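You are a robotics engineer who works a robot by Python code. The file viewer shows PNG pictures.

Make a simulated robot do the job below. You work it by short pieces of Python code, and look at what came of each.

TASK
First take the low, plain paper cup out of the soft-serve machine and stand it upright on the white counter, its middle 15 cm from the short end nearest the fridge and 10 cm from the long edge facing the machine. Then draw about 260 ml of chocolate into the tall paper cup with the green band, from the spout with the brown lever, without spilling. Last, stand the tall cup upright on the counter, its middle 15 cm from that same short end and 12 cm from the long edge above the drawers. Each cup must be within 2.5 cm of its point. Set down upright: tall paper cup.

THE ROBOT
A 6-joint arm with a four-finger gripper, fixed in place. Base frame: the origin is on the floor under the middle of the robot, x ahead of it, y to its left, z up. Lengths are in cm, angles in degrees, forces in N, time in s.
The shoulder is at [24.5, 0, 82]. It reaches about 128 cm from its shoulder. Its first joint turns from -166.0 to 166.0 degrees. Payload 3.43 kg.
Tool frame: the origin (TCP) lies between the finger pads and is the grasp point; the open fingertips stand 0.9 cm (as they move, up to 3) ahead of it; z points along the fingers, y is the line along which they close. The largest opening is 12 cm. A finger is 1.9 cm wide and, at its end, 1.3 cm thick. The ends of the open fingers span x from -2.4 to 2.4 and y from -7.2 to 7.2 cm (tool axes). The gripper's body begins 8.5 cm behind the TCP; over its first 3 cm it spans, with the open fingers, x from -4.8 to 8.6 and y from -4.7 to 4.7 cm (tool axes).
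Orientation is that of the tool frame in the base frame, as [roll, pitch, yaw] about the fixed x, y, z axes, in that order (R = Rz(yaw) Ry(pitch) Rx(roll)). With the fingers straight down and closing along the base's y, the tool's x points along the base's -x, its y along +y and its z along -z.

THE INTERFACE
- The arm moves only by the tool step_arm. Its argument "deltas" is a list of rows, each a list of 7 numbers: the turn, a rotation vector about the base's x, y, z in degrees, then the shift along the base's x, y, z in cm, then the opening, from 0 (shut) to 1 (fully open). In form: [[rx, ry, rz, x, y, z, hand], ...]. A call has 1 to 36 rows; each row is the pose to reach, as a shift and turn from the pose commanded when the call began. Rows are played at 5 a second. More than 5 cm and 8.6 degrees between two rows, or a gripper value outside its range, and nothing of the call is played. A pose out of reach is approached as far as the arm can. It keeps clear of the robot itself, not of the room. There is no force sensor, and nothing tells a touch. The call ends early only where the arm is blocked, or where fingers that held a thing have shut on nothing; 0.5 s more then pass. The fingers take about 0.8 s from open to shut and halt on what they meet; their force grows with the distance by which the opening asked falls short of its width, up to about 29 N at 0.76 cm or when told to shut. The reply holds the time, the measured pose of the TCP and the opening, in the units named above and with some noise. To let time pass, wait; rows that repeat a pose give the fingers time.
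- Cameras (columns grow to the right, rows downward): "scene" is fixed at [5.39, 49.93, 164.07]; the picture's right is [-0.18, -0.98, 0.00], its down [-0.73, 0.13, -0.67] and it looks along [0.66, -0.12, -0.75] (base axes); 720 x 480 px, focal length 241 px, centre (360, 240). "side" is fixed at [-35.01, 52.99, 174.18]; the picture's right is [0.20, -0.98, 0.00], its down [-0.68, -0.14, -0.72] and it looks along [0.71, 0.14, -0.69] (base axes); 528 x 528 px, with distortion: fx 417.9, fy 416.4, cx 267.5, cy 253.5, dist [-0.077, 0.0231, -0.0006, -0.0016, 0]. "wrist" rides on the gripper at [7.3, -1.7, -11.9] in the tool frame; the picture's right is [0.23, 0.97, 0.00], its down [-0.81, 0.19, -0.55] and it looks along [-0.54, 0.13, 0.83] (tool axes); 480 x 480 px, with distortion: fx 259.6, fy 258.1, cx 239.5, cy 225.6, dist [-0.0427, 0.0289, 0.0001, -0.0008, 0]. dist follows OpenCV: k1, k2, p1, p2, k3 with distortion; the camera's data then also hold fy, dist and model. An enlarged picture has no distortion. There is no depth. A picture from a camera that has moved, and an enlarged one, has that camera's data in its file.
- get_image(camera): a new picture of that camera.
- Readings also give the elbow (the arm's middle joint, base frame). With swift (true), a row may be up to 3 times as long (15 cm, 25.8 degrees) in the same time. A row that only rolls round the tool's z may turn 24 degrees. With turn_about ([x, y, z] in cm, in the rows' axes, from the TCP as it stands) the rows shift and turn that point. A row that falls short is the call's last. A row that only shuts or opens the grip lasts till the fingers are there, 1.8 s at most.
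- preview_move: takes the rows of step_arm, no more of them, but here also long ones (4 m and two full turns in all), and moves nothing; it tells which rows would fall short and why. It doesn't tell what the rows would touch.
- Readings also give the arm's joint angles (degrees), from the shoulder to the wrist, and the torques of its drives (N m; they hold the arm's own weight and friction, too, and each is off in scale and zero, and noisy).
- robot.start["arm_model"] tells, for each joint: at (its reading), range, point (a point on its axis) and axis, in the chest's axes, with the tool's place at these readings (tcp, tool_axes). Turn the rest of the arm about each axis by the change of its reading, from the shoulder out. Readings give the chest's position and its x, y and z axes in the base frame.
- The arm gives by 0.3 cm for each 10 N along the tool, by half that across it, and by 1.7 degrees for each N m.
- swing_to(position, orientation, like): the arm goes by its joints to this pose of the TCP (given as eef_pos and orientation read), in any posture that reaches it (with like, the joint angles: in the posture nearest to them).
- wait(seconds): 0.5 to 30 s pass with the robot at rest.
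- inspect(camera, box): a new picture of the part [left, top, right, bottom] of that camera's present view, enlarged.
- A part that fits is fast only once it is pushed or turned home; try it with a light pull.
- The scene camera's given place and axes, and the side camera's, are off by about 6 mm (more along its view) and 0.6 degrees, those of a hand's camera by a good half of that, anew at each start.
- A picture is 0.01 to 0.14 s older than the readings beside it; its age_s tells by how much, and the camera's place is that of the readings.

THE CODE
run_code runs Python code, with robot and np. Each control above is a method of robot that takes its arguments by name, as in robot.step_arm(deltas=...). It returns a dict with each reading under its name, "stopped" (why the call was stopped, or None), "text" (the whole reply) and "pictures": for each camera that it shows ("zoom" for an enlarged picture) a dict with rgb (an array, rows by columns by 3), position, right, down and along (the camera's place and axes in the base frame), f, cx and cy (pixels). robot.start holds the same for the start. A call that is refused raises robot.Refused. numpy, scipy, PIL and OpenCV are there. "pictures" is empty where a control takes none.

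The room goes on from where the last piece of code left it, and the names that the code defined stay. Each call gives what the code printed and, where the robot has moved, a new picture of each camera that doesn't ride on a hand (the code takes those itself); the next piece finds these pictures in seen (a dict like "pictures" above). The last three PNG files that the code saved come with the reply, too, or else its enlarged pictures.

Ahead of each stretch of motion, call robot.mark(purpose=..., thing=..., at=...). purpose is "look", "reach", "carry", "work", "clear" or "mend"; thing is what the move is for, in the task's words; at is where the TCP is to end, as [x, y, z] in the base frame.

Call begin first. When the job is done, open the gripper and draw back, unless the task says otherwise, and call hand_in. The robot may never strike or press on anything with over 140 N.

Request:
begin()

```text
The code runs in /workdir/runs/start0.
t: 0.0
eef_pos: [45.7, 30.18, 138.42]
orientation: [179.9, -0.2, 180.0]
opening: 11.95
joint angles: [-57.7, -5.8, 0.0, 44.0, -0.5, 89.5, 57.7]
joint torques: [-0.59, -8.86, 1.9, -15.89, 0.02, 0.27, -0.35]
elbow: [21.68, -4.42, 131.47]
chest position: [25.64, 0.01, 81.7]
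chest axes: [[0.9999, 0.0001, -0.0132], [-0.0001, 1.0, 0.0], [0.0132, 0.0, 0.9999]]
at 0 s; pictures: scene, side
```

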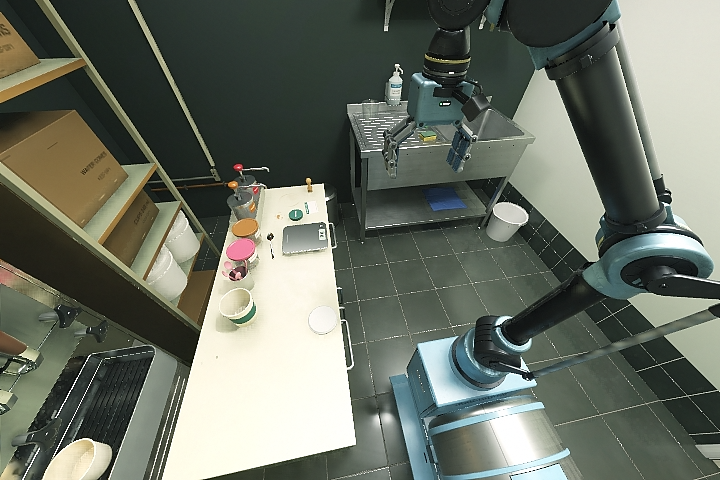

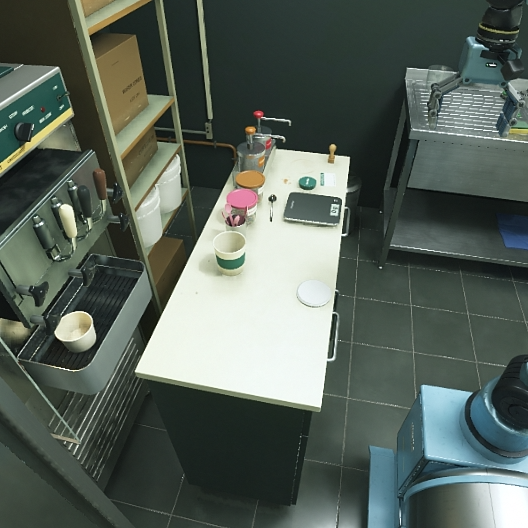

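```python
print(robot.start['text'])
print(robot.start['arm_model'])
print({k:(v if k!='pictures' else list(v)) for k,v in robot.start.items() if k not in('text','arm_model')})
from PIL import Image
def save(p,name):
    Image.fromarray(p['rgb']).save(name)
r=robot.inspect(camera='side',box=[0,130,180,400]); print(r['text']); save(r['pictures']['zoom'],'a.png'); print({k:v for k,v in r['pictures']['zoom'].items() if k!='rgb'}, r['pictures']['zoom']['rgb'].shape)
r=robot.inspect(camera='scene',box=[0,260,220,480]); save(r['pictures']['zoom'],'b.png')
r=robot.inspect(camera='side',box=[0,40,140,180]); save(r['pictures']['zoom'],'c.png')
```

```text
t: 0.0
eef_pos: [45.7, 30.18, 138.42]
orientation: [179.9, -0.2, 180.0]
opening: 11.95
joint angles: [-57.7, -5.8, 0.0, 44.0, -0.5, 89.5, 57.7]
joint torques: [-0.59, -8.86, 1.9, -15.89, 0.02, 0.27, -0.35]
elbow: [21.68, -4.42, 131.47]
chest position: [25.64, 0.01, 81.7]
chest axes: [[0.9999, 0.0001, -0.0132], [-0.0001, 1.0, 0.0], [0.0132, 0.0, 0.9999]]
{'at': [-57.67, -5.84, 0.0, 44.04, -0.52, 89.5, 57.65], 'range': [[-164.0, 164.0], [-52.0, 84.0], [0.0, 0.0], [28.0, 167.0], [-164.0, 164.0], [-115.0, 115.0], [-172.0, 172.0]], 'point': [[-0.88, 0.0, -15.66], [-1.09, 0.0, 0.34], [-2.1, -1.29, 15.2], [-4.45, -4.28, 49.86], [11.55, 21.67, 81.83], [16.9, 30.12, 81.9], [17.06, 30.14, 75.41]], 'axis': [[0.0132, 0.0, -0.9999], [0.0, 0.0, 0.0], [0.0, 0.0, 0.0], [0.0, 0.0, 0.0], [0.5347, 0.845, 0.0071], [-0.8448, 0.5347, -0.0203], [0.0256, 0.0025, -0.9997]], 'slides': [False, False, False, False, False, False, False], 'tcp': [17.52, 30.18, 57.61], 'tool_axes': [[-0.9997, -0.0004, -0.0256], [-0.0004, 1.0, 0.0025], [0.0256, 0.0025, -0.9997]]}
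{'stopped': None, 't': 0.0, 'eef_pos': [45.7, 30.18, 138.42], 'orientation': [179.9, -0.2, 180.0], 'opening': 11.95, 'joint angles': [-57.7, -5.8, 0.0, 44.0, -0.5, 89.5, 57.7], 'joint torques': [-0.59, -8.86, 1.9, -15.89, 0.02, 0.27, -0.35], 'elbow': [21.68, -4.42, 131.47], 'chest position': [25.64, 0.01, 81.7], 'chest axes': [[0.9999, 0.0001, -0.0132], [-0.0001, 1.0, 0.0], [0.0132, 0.0, 0.9999]], 'pictures': ['scene', 'wrist', 'side']}
1.88 times; it has an f, cx and cy of its own
{'position': array([-35.01,  52.99, 174.18]), 'right': array([ 0.1975, -0.9803,  0.    ]), 'down': array([-0.678 , -0.1366, -0.7223]), 'along': array([ 0.7081,  0.1427, -0.6916]), 'f': 787.1, 'cx': 550.0, 'cy': 240.7, 'age_s': 0.046} (528, 528, 3)
at 0 s; pictures: a.png, b.png, c.png
```

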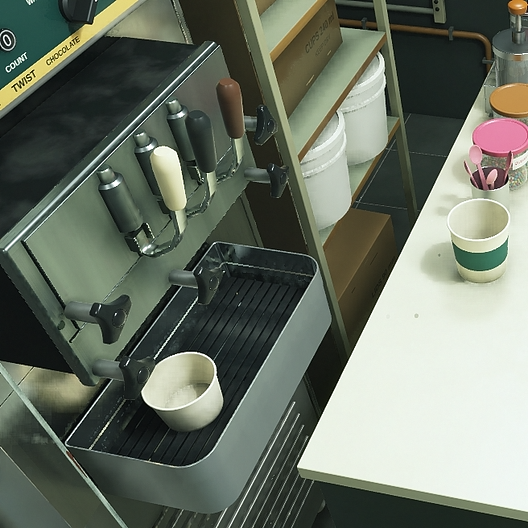

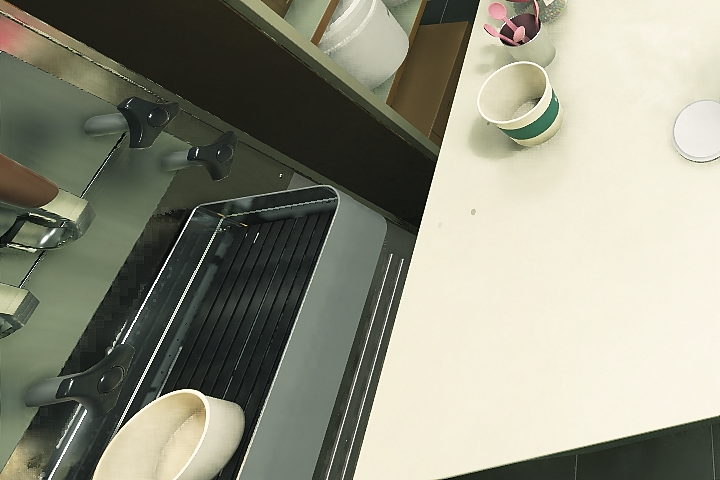

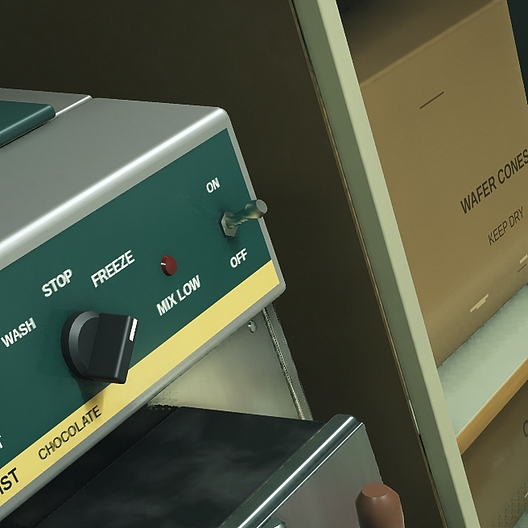

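```python
import cv2
for c in ['scene','side','wrist']:
    p=robot.start['pictures'][c]; print(c,{k:v for k,v in p.items() if k!='rgb'})
Image.fromarray(robot.start['pictures']['wrist']['rgb']).resize((960,960),Image.LANCZOS).save('a.png')
Image.fromarray(robot.start['pictures']['scene']['rgb']).resize((1440,960),Image.LANCZOS).save('b.png')
Image.fromarray(robot.start['pictures']['side']['rgb']).resize((1056,1056),Image.LANCZOS).save('c.png')
```

```text
scene {'position': array([  5.39,  49.93, 164.07]), 'right': array([-0.1774, -0.9841,  0.    ]), 'down': array([-0.7343,  0.1324, -0.6658]), 'along': array([ 0.6553, -0.1181, -0.7461]), 'f': 241.3, 'cx': 360.0, 'cy': 240.0, 'age_s': 0.105}
side {'position': array([-35.01,  52.99, 174.18]), 'right': array([ 0.1975, -0.9803,  0.    ]), 'down': array([-0.678 , -0.1366, -0.7223]), 'along': array([ 0.7081,  0.1427, -0.6916]), 'f': 417.9, 'cx': 267.5, 'cy': 253.5, 'fy': 416.4, 'dist': array([-0.077 ,  0.0231, -0.0006, -0.0016,  0.    ]), 'model': 'radial', 'age_s': 0.046}
wrist {'position': array([ 38.36,  28.4 , 150.32]), 'right': array([-0.2308,  0.9729,  0.0025]), 'down': array([0.8114, 0.1911, 0.5522]), 'along': array([ 0.5368,  0.1295, -0.8337]), 'f': 259.6, 'cx': 239.5, 'cy': 225.6, 'fy': 258.1, 'dist': array([-0.0427,  0.0289,  0.0001, -0.0008,  0.    ]), 'model': 'radial', 'age_s': 0.048}
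at 0 s; pictures: a.png, b.png, c.png
```

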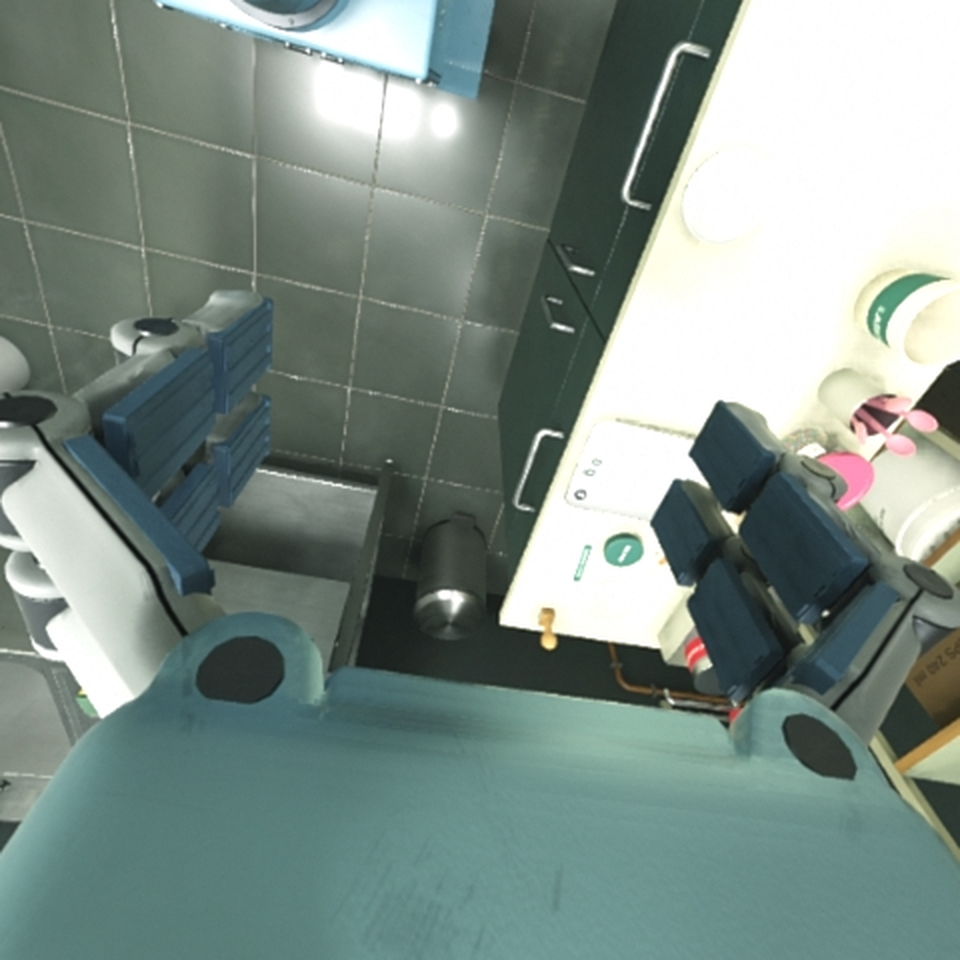

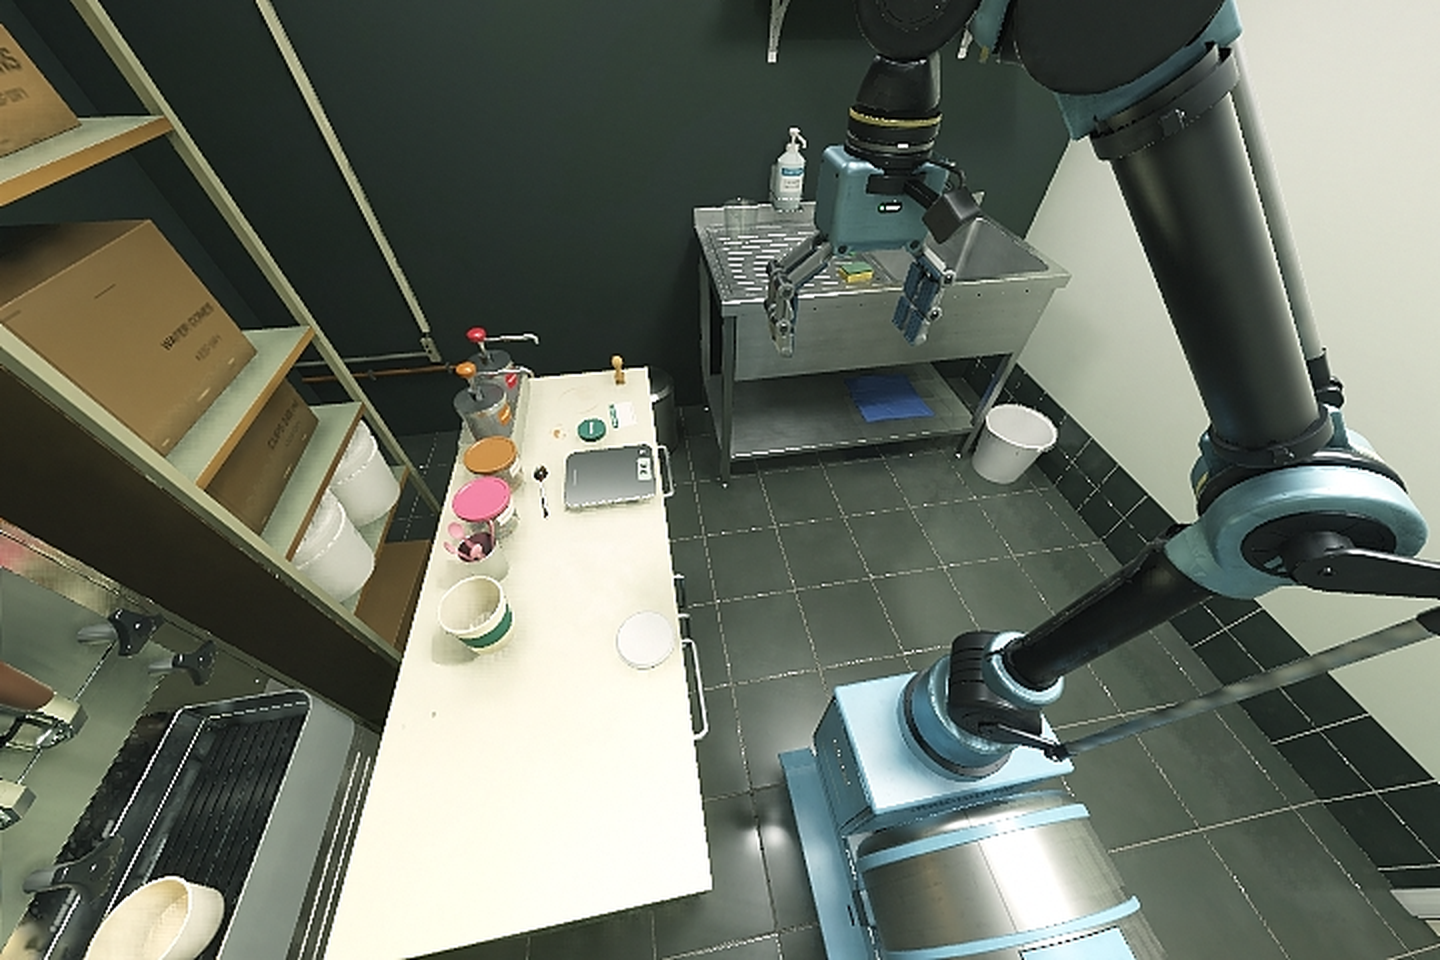

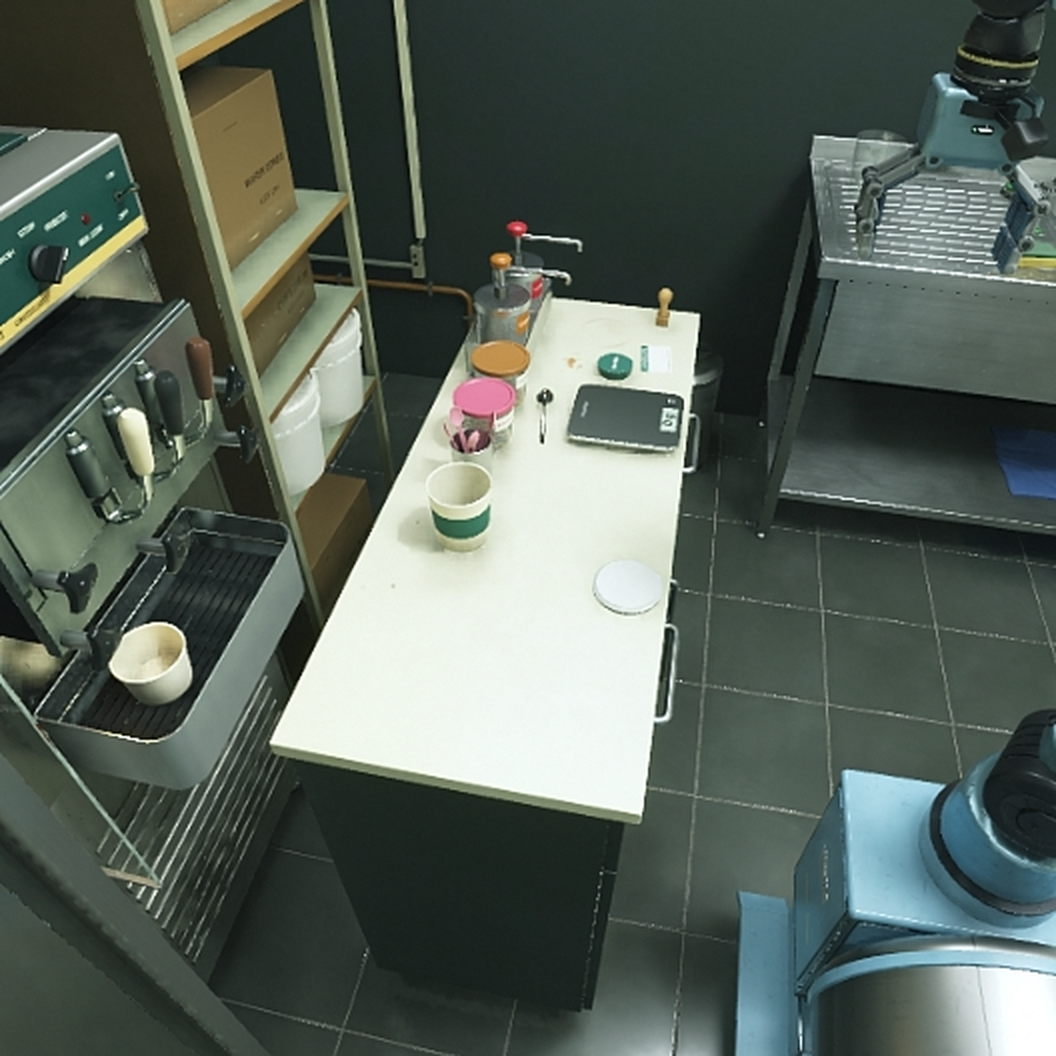

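```python
from scipy.spatial.transform import Rotation as Rot
from PIL import ImageDraw
def K(p): return np.array([[p['f'],0,p['cx']],[0,p.get('fy',p['f']),p['cy']],[0,0,1.]])
def D(p): return np.array(p.get('dist',np.zeros(5)),float)
def Rm(p): return np.array([p['right'],p['down'],p['along']],float)
def ray(p,uv):
    n=cv2.undistortPointsIter(np.array([[uv]],float),K(p),D(p),None,None,(3,50,1e-9))[0,0]
    d=Rm(p).T@np.array([n[0],n[1],1]); return np.array(p['position'],float),d/np.linalg.norm(d)
def proj(p,X):
    X=np.atleast_2d(np.array(X,float)); c=(X-p['position'])@Rm(p).T
    uv,_=cv2.projectPoints(c,np.zeros(3),np.zeros(3),K(p),D(p)); return uv[:,0]
def tri(*obs):
    A=np.zeros((3,3));b=np.zeros(3);rs=[]
    for p,uv in obs:
        o,d=ray(p,uv);M=np.eye(3)-np.outer(d,d);A+=M;b+=M@o;rs.append((o,M))
    X=np.linalg.solve(A,b); return X.round(2),[round(float(np.linalg.norm(M@(X-o))),2) for o,M in rs]
def onz(p,uv,z):
    o,d=ray(p,uv); return (o+d*(z-o[2])/d[2]).round(2)
def zoom(cam,box,name=None,scale=2,grid=True):
    p=robot.inspect(camera=cam,box=box)['pictures']['zoom']
    if name: show(p,name,scale,grid)
    return p
def show(p,name,scale=2,grid=True,pts=None,lines=None):
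    im=Image.fromarray(p['rgb']); im=im.resize((int(im.width*scale),int(im.height*scale)),Image.LANCZOS); d=ImageDraw.Draw(im)
    if grid:
        for x in range(0,p['rgb'].shape[1],50):
            d.line([(x*scale,0),(x*scale,8)],fill='red'); d.text((x*scale+2,8),str(x),fill='red')
        for y in range(0,p['rgb'].shape[0],50):
            d.line([(0,y*scale),(8,y*scale)],fill='red'); d.text((10,y*scale-4),str(y),fill='red')
    if pts is not None:
        for u,v in proj(p,pts):
            u=(u+.5)*scale;v=(v+.5)*scale; d.ellipse([u-2,v-2,u+2,v+2],outline='red')
    if lines is not None:
        for L in lines:
            d.line([((u+.5)*scale,(v+.5)*scale) for u,v in proj(p,L)],fill='red')
    im.save(name)
S0=robot.start['pictures']
def h(u,v): return (u/2-.5,v/2-.5)
print('near right corner',tri((S0['scene'],h(711,888)),(S0['side'],h(641,817))))
print('far right corner',tri((S0['scene'],h(648,367)),(S0['side'],h(700,313)),(S0['wrist'],h(499,624))))
print('lid',tri((S0['scene'],h(645,638)),(S0['side'],h(628,585)),(S0['wrist'],h(724,194))))
print('stamp top',tri((S0['scene'],h(617,361)),(S0['side'],h(666,295)),(S0['wrist'],h(549,641))))
print('spot',tri((S0['scene'],h(433.5,714)),(S0['side'],h(393,585))))
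z1=zoom('side',[200,215,270,285],'a.png')
z2=zoom('scene',[195,275,285,335],'b.png')
z3=zoom('side',[0,330,180,528],'c.png')
```

```text
near right corner (array([ 7.65, 50.37, 88.39]), [0.37, 0.37])
far right corner (array([113.88,  49.93,  89.01]), [0.33, 0.34, 0.12])
lid (array([39.35, 55.66, 89.78]), [0.52, 0.26, 0.28])
stamp top (array([108.43,  57.02,  95.33]), [0.4, 0.52, 0.16])
spot (array([33.74, 86.81, 89.19]), [0.4, 0.4])
at 0 s; pictures: a.png, b.png, c.png
```

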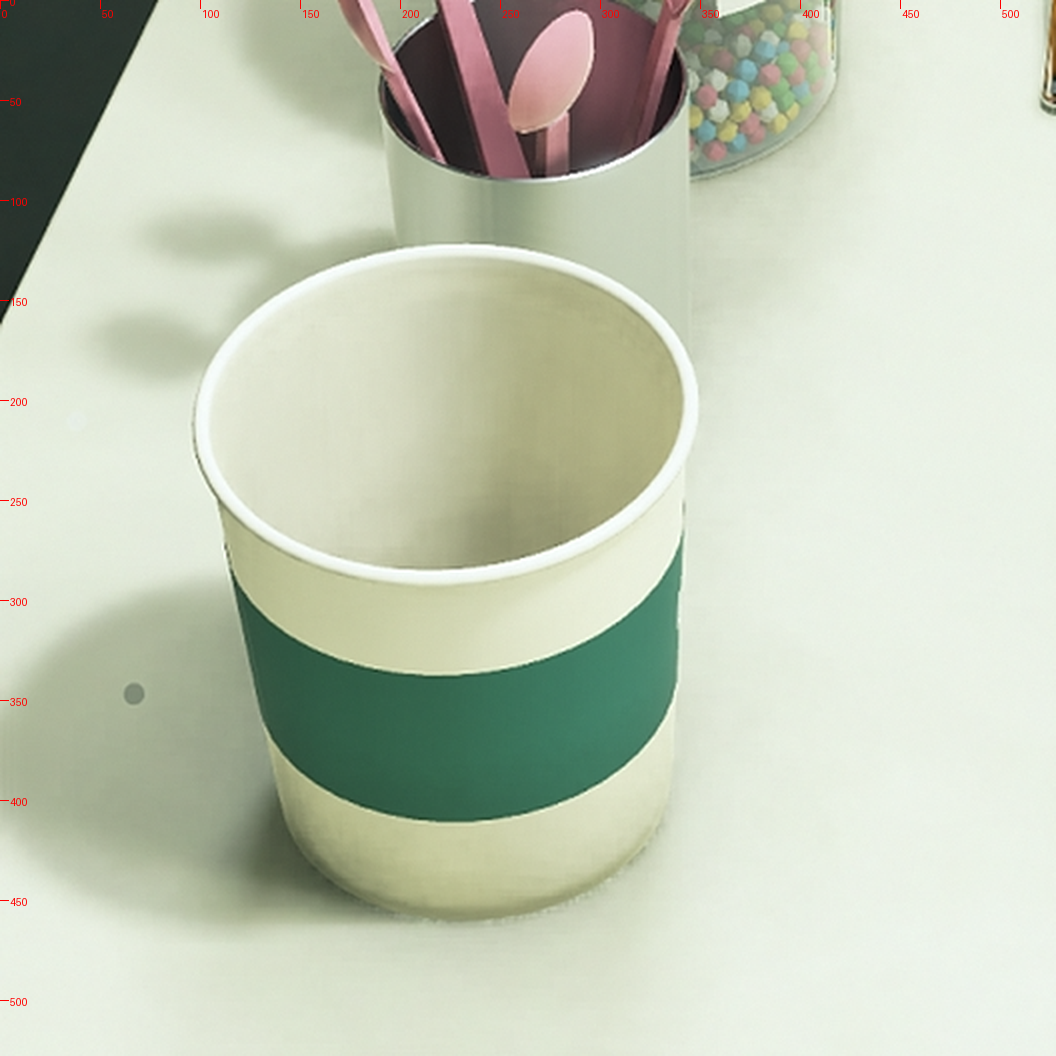

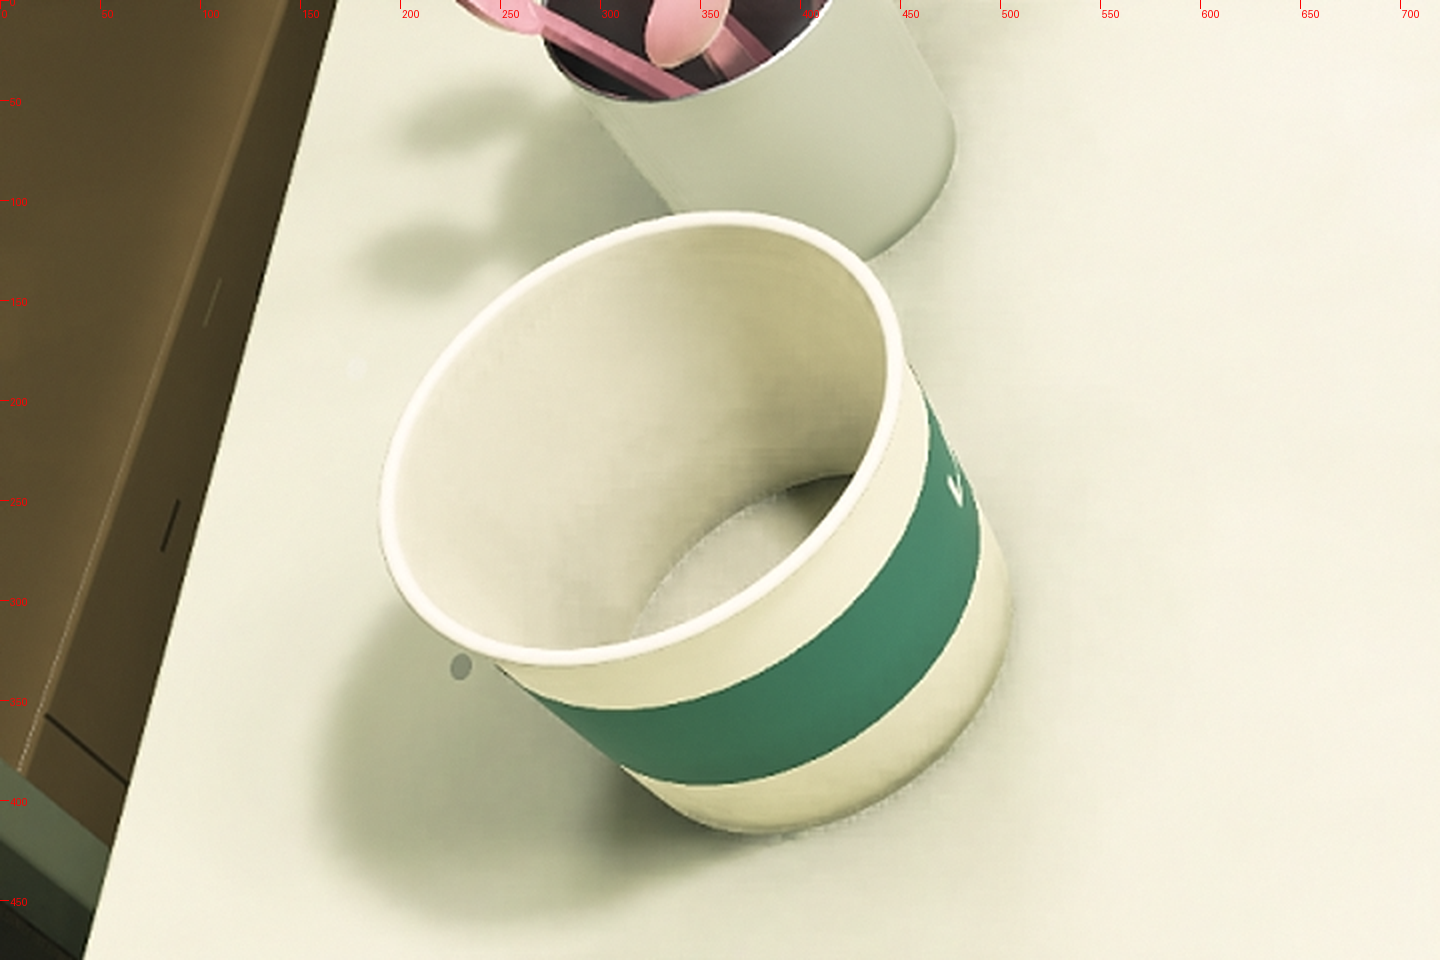

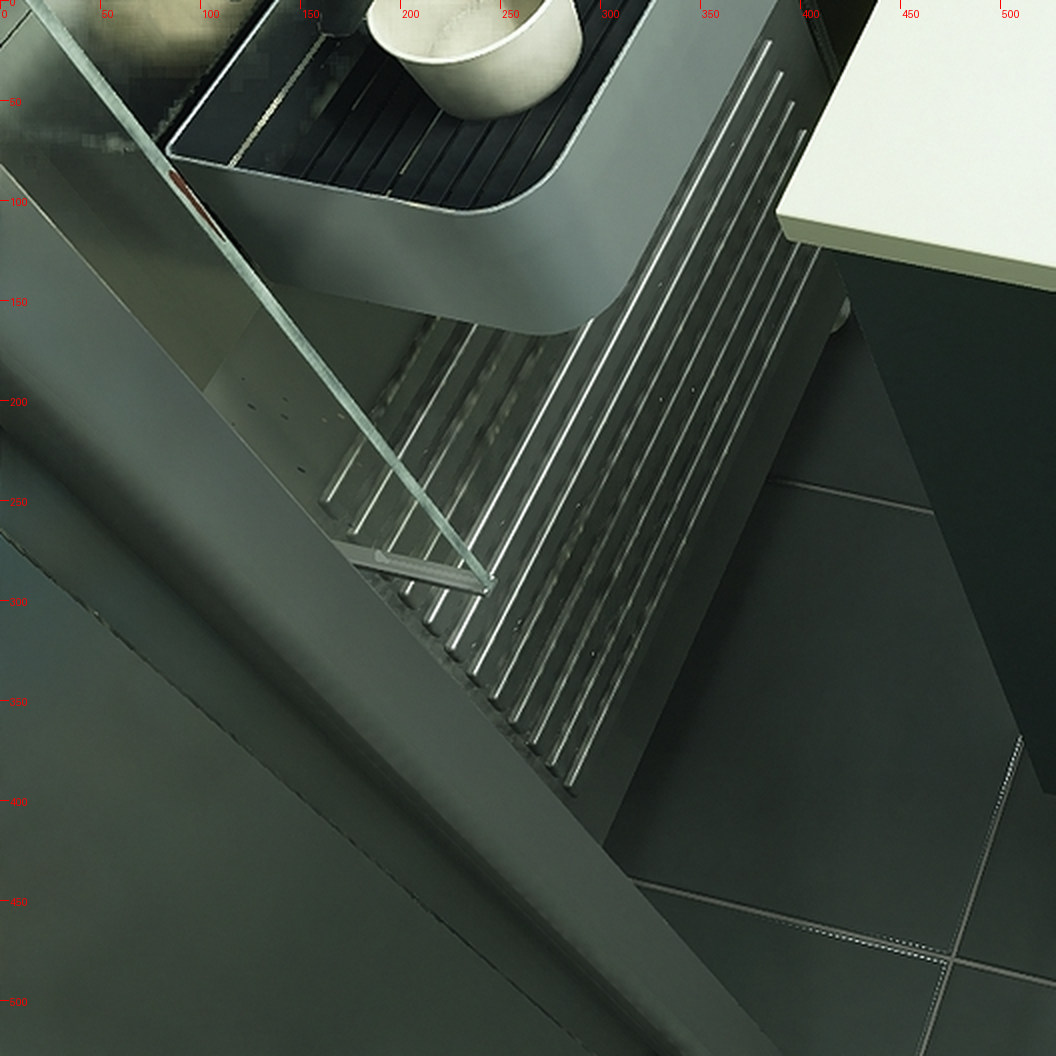

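```python
z4=zoom('side',[20,150,130,260],'a.png')
z5=zoom('scene',[0,290,180,420],'b.png')
z6=zoom('side',[10,245,160,395],'c.png')
```

```text
at 0 s; pictures: a.png, b.png, c.png
```

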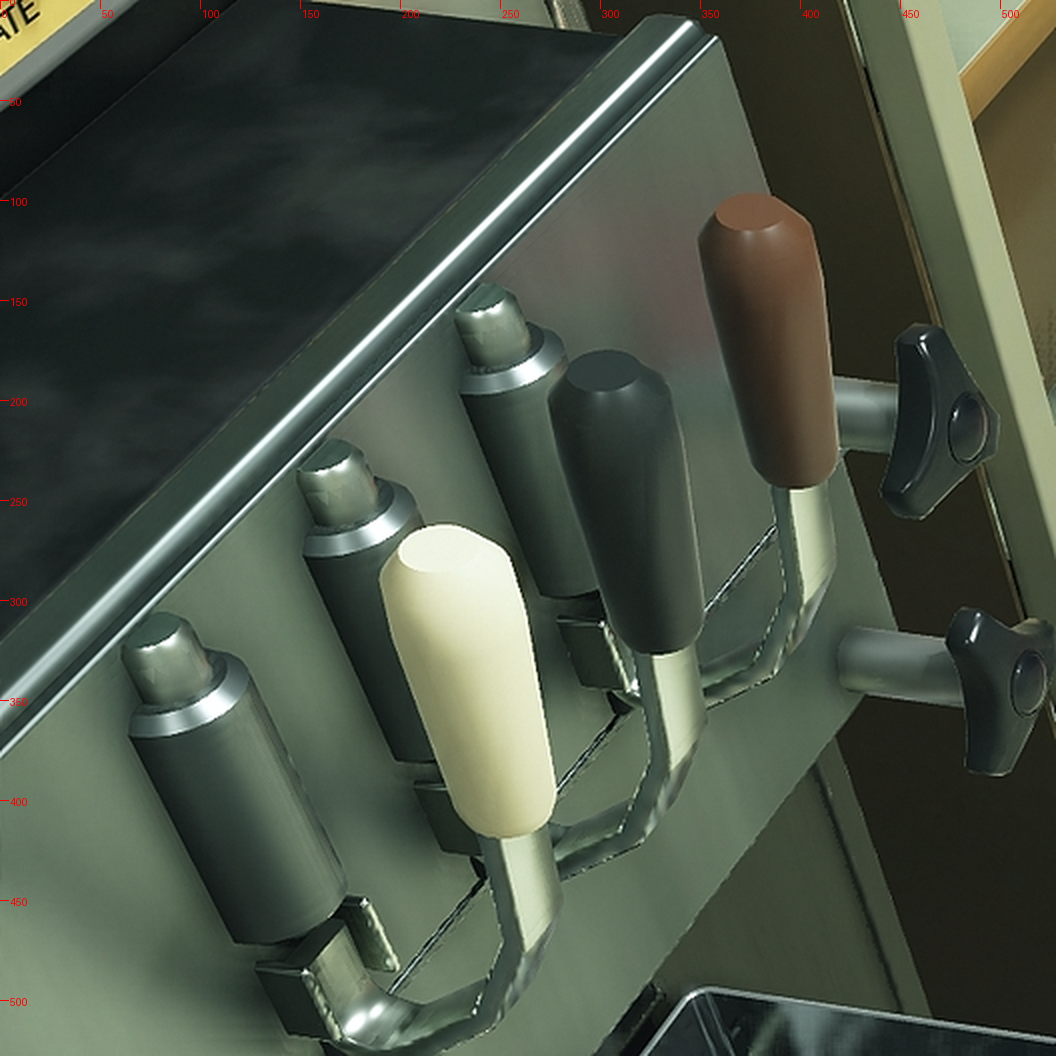

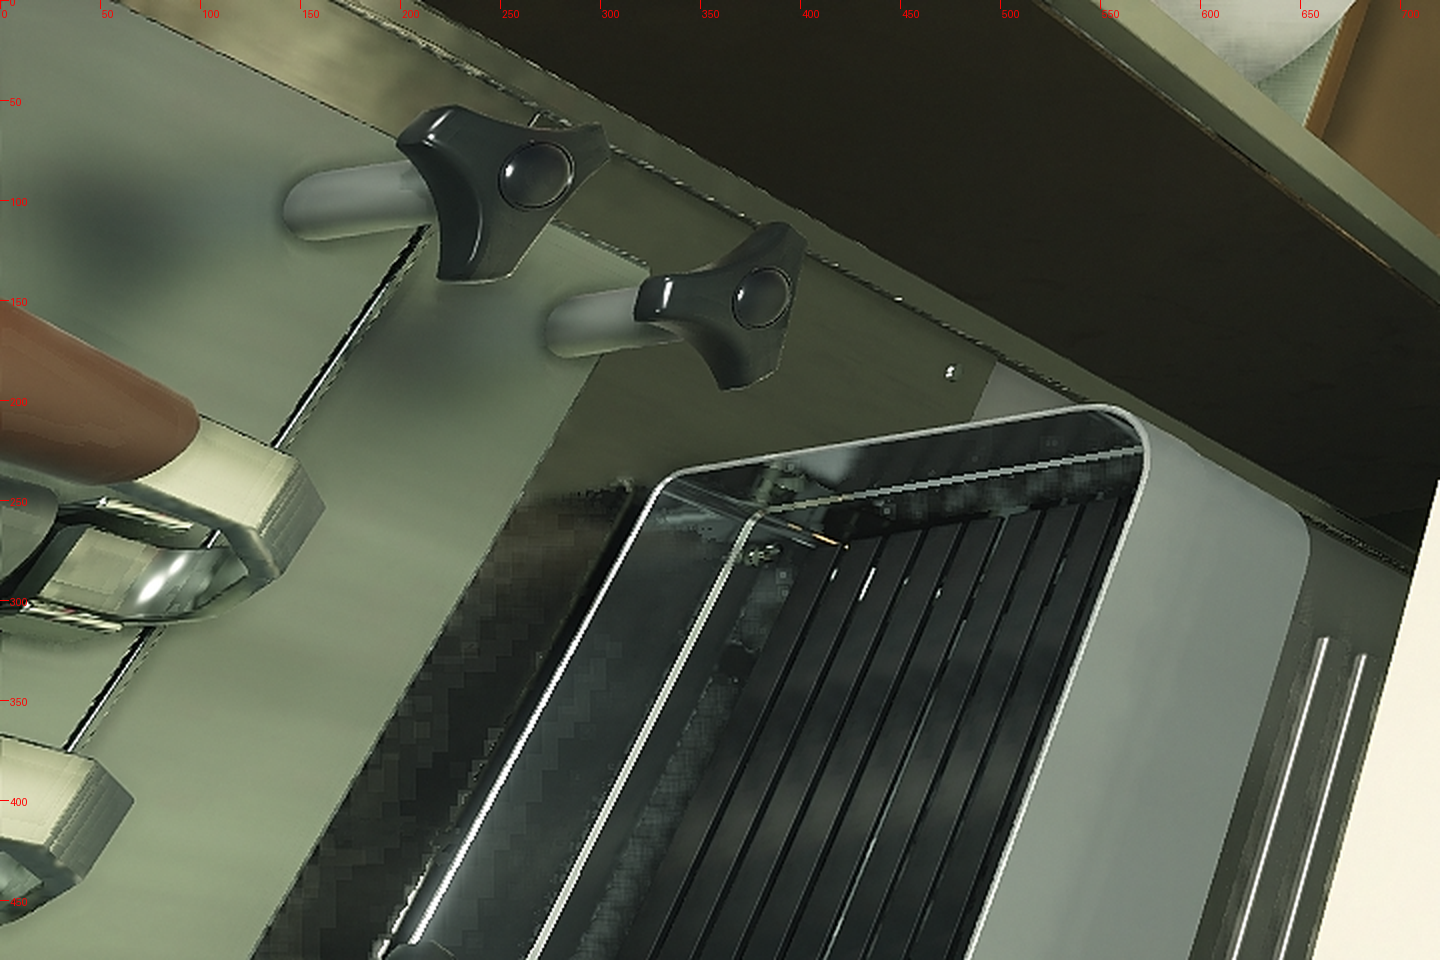

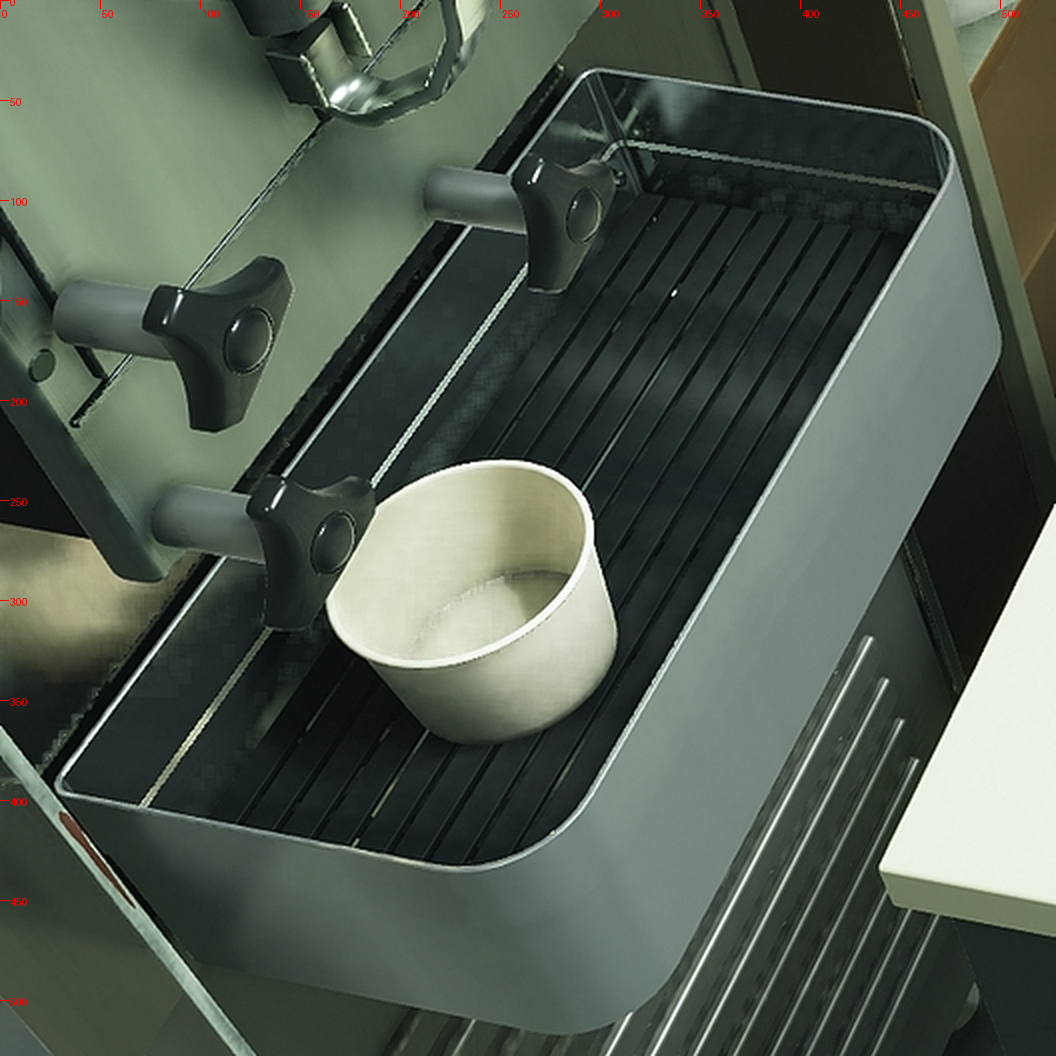

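```python
z7=zoom('side',[35,290,115,370],'a.png')
z8=zoom('scene',[0,380,150,480],'b.png')
z9=zoom('side',[275,160,355,240],'c.png')
```

```text
at 0 s; pictures: a.png, b.png, c.png
```

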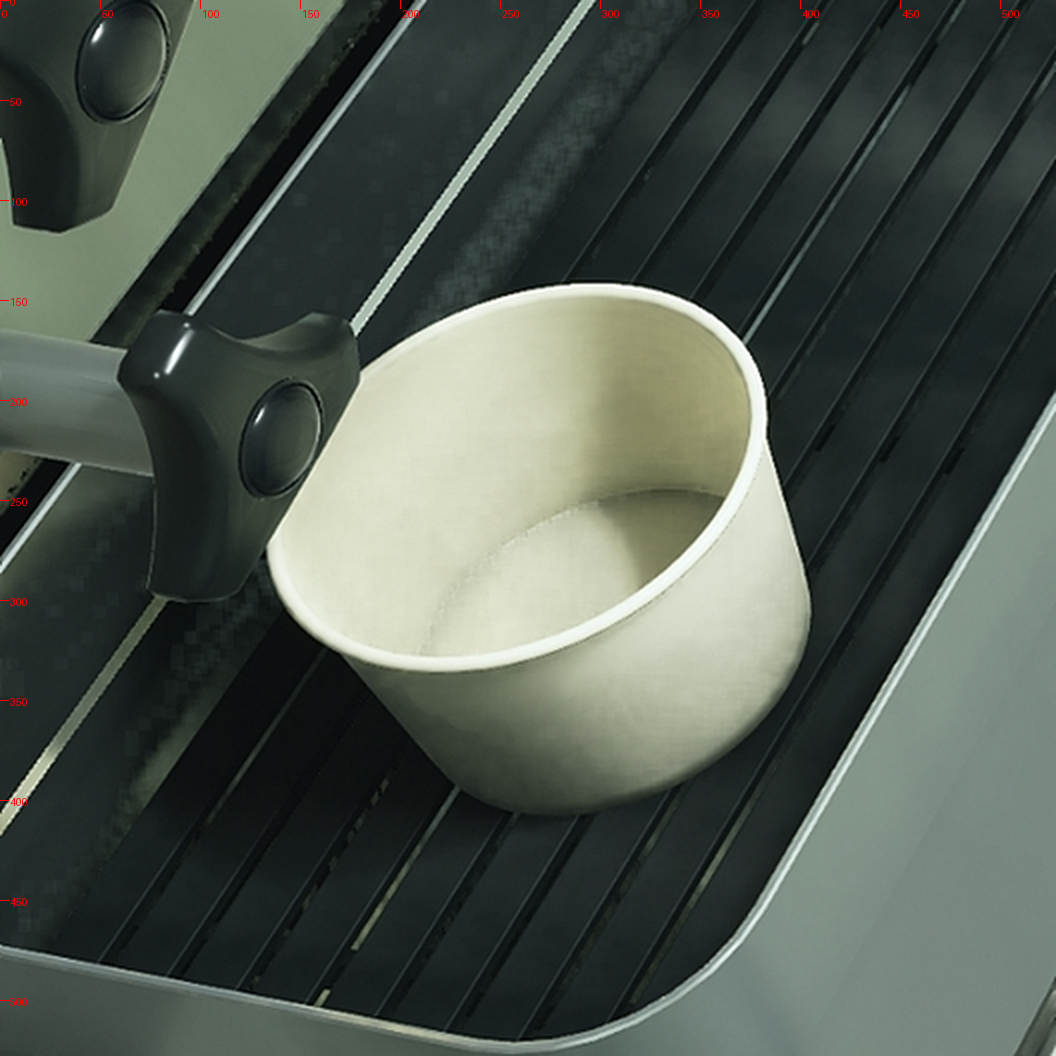

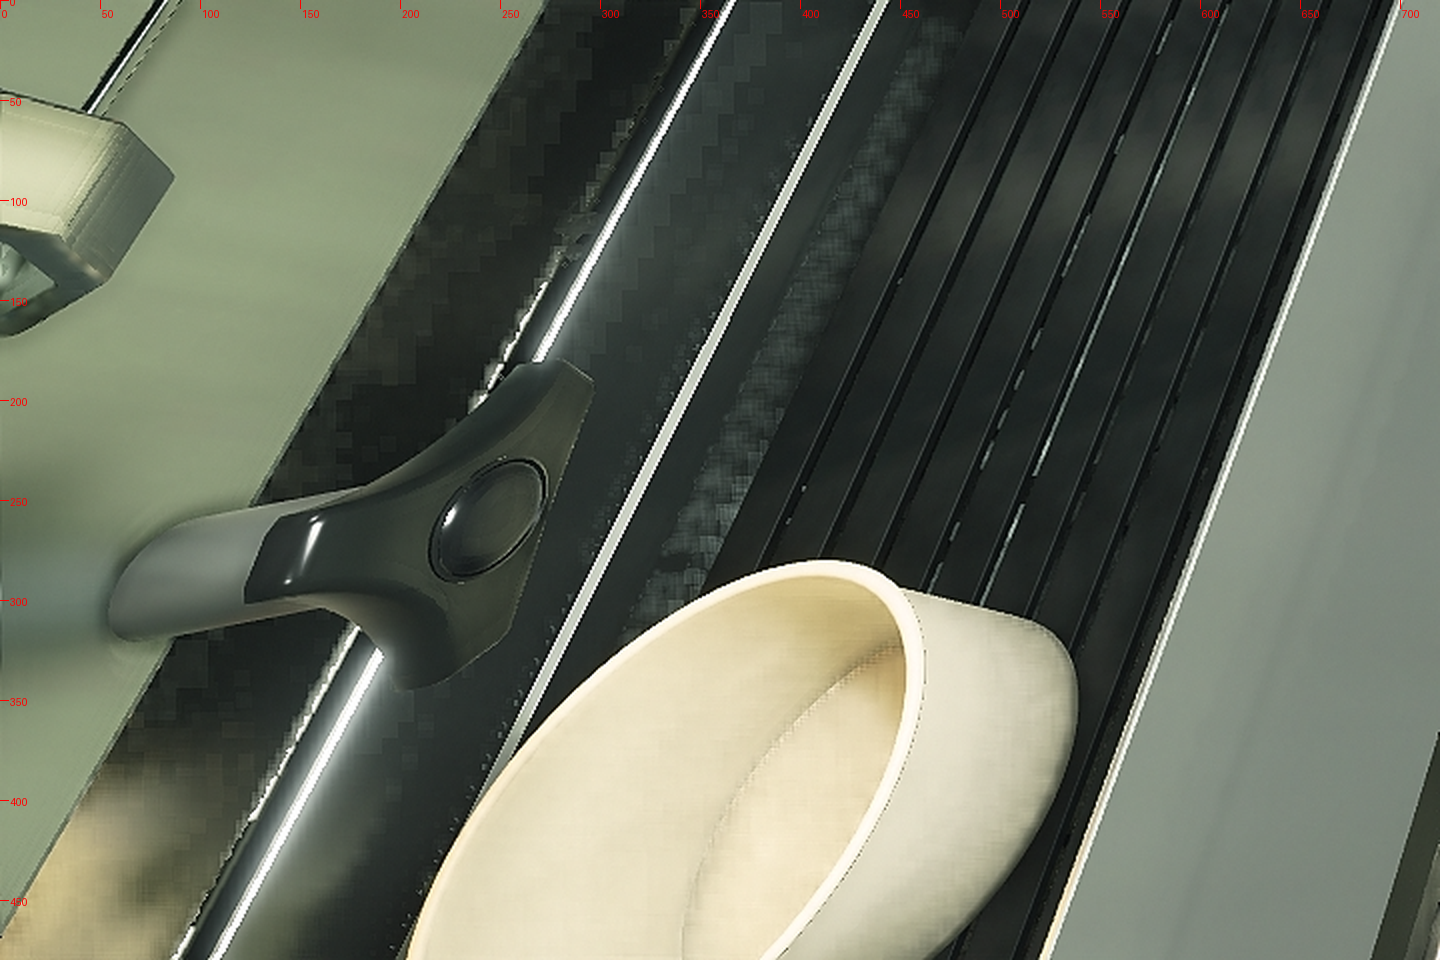

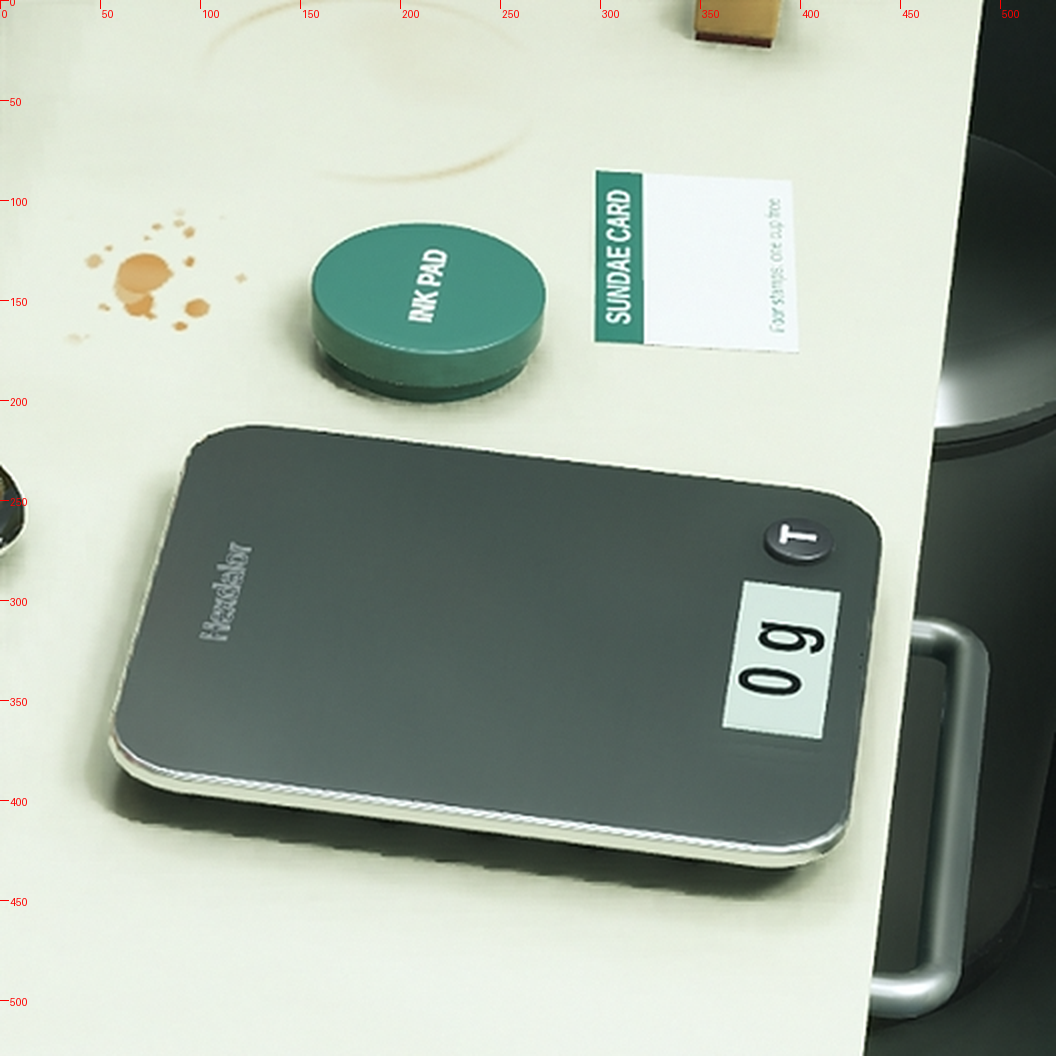

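```python
z10=zoom('scene',[245,175,365,260],'a.png')
z11=zoom('wrist',[235,195,375,335],'b.png')
z12=zoom('side',[255,135,365,245],'c.png')
```

```text
at 0 s; pictures: a.png, b.png, c.png
```

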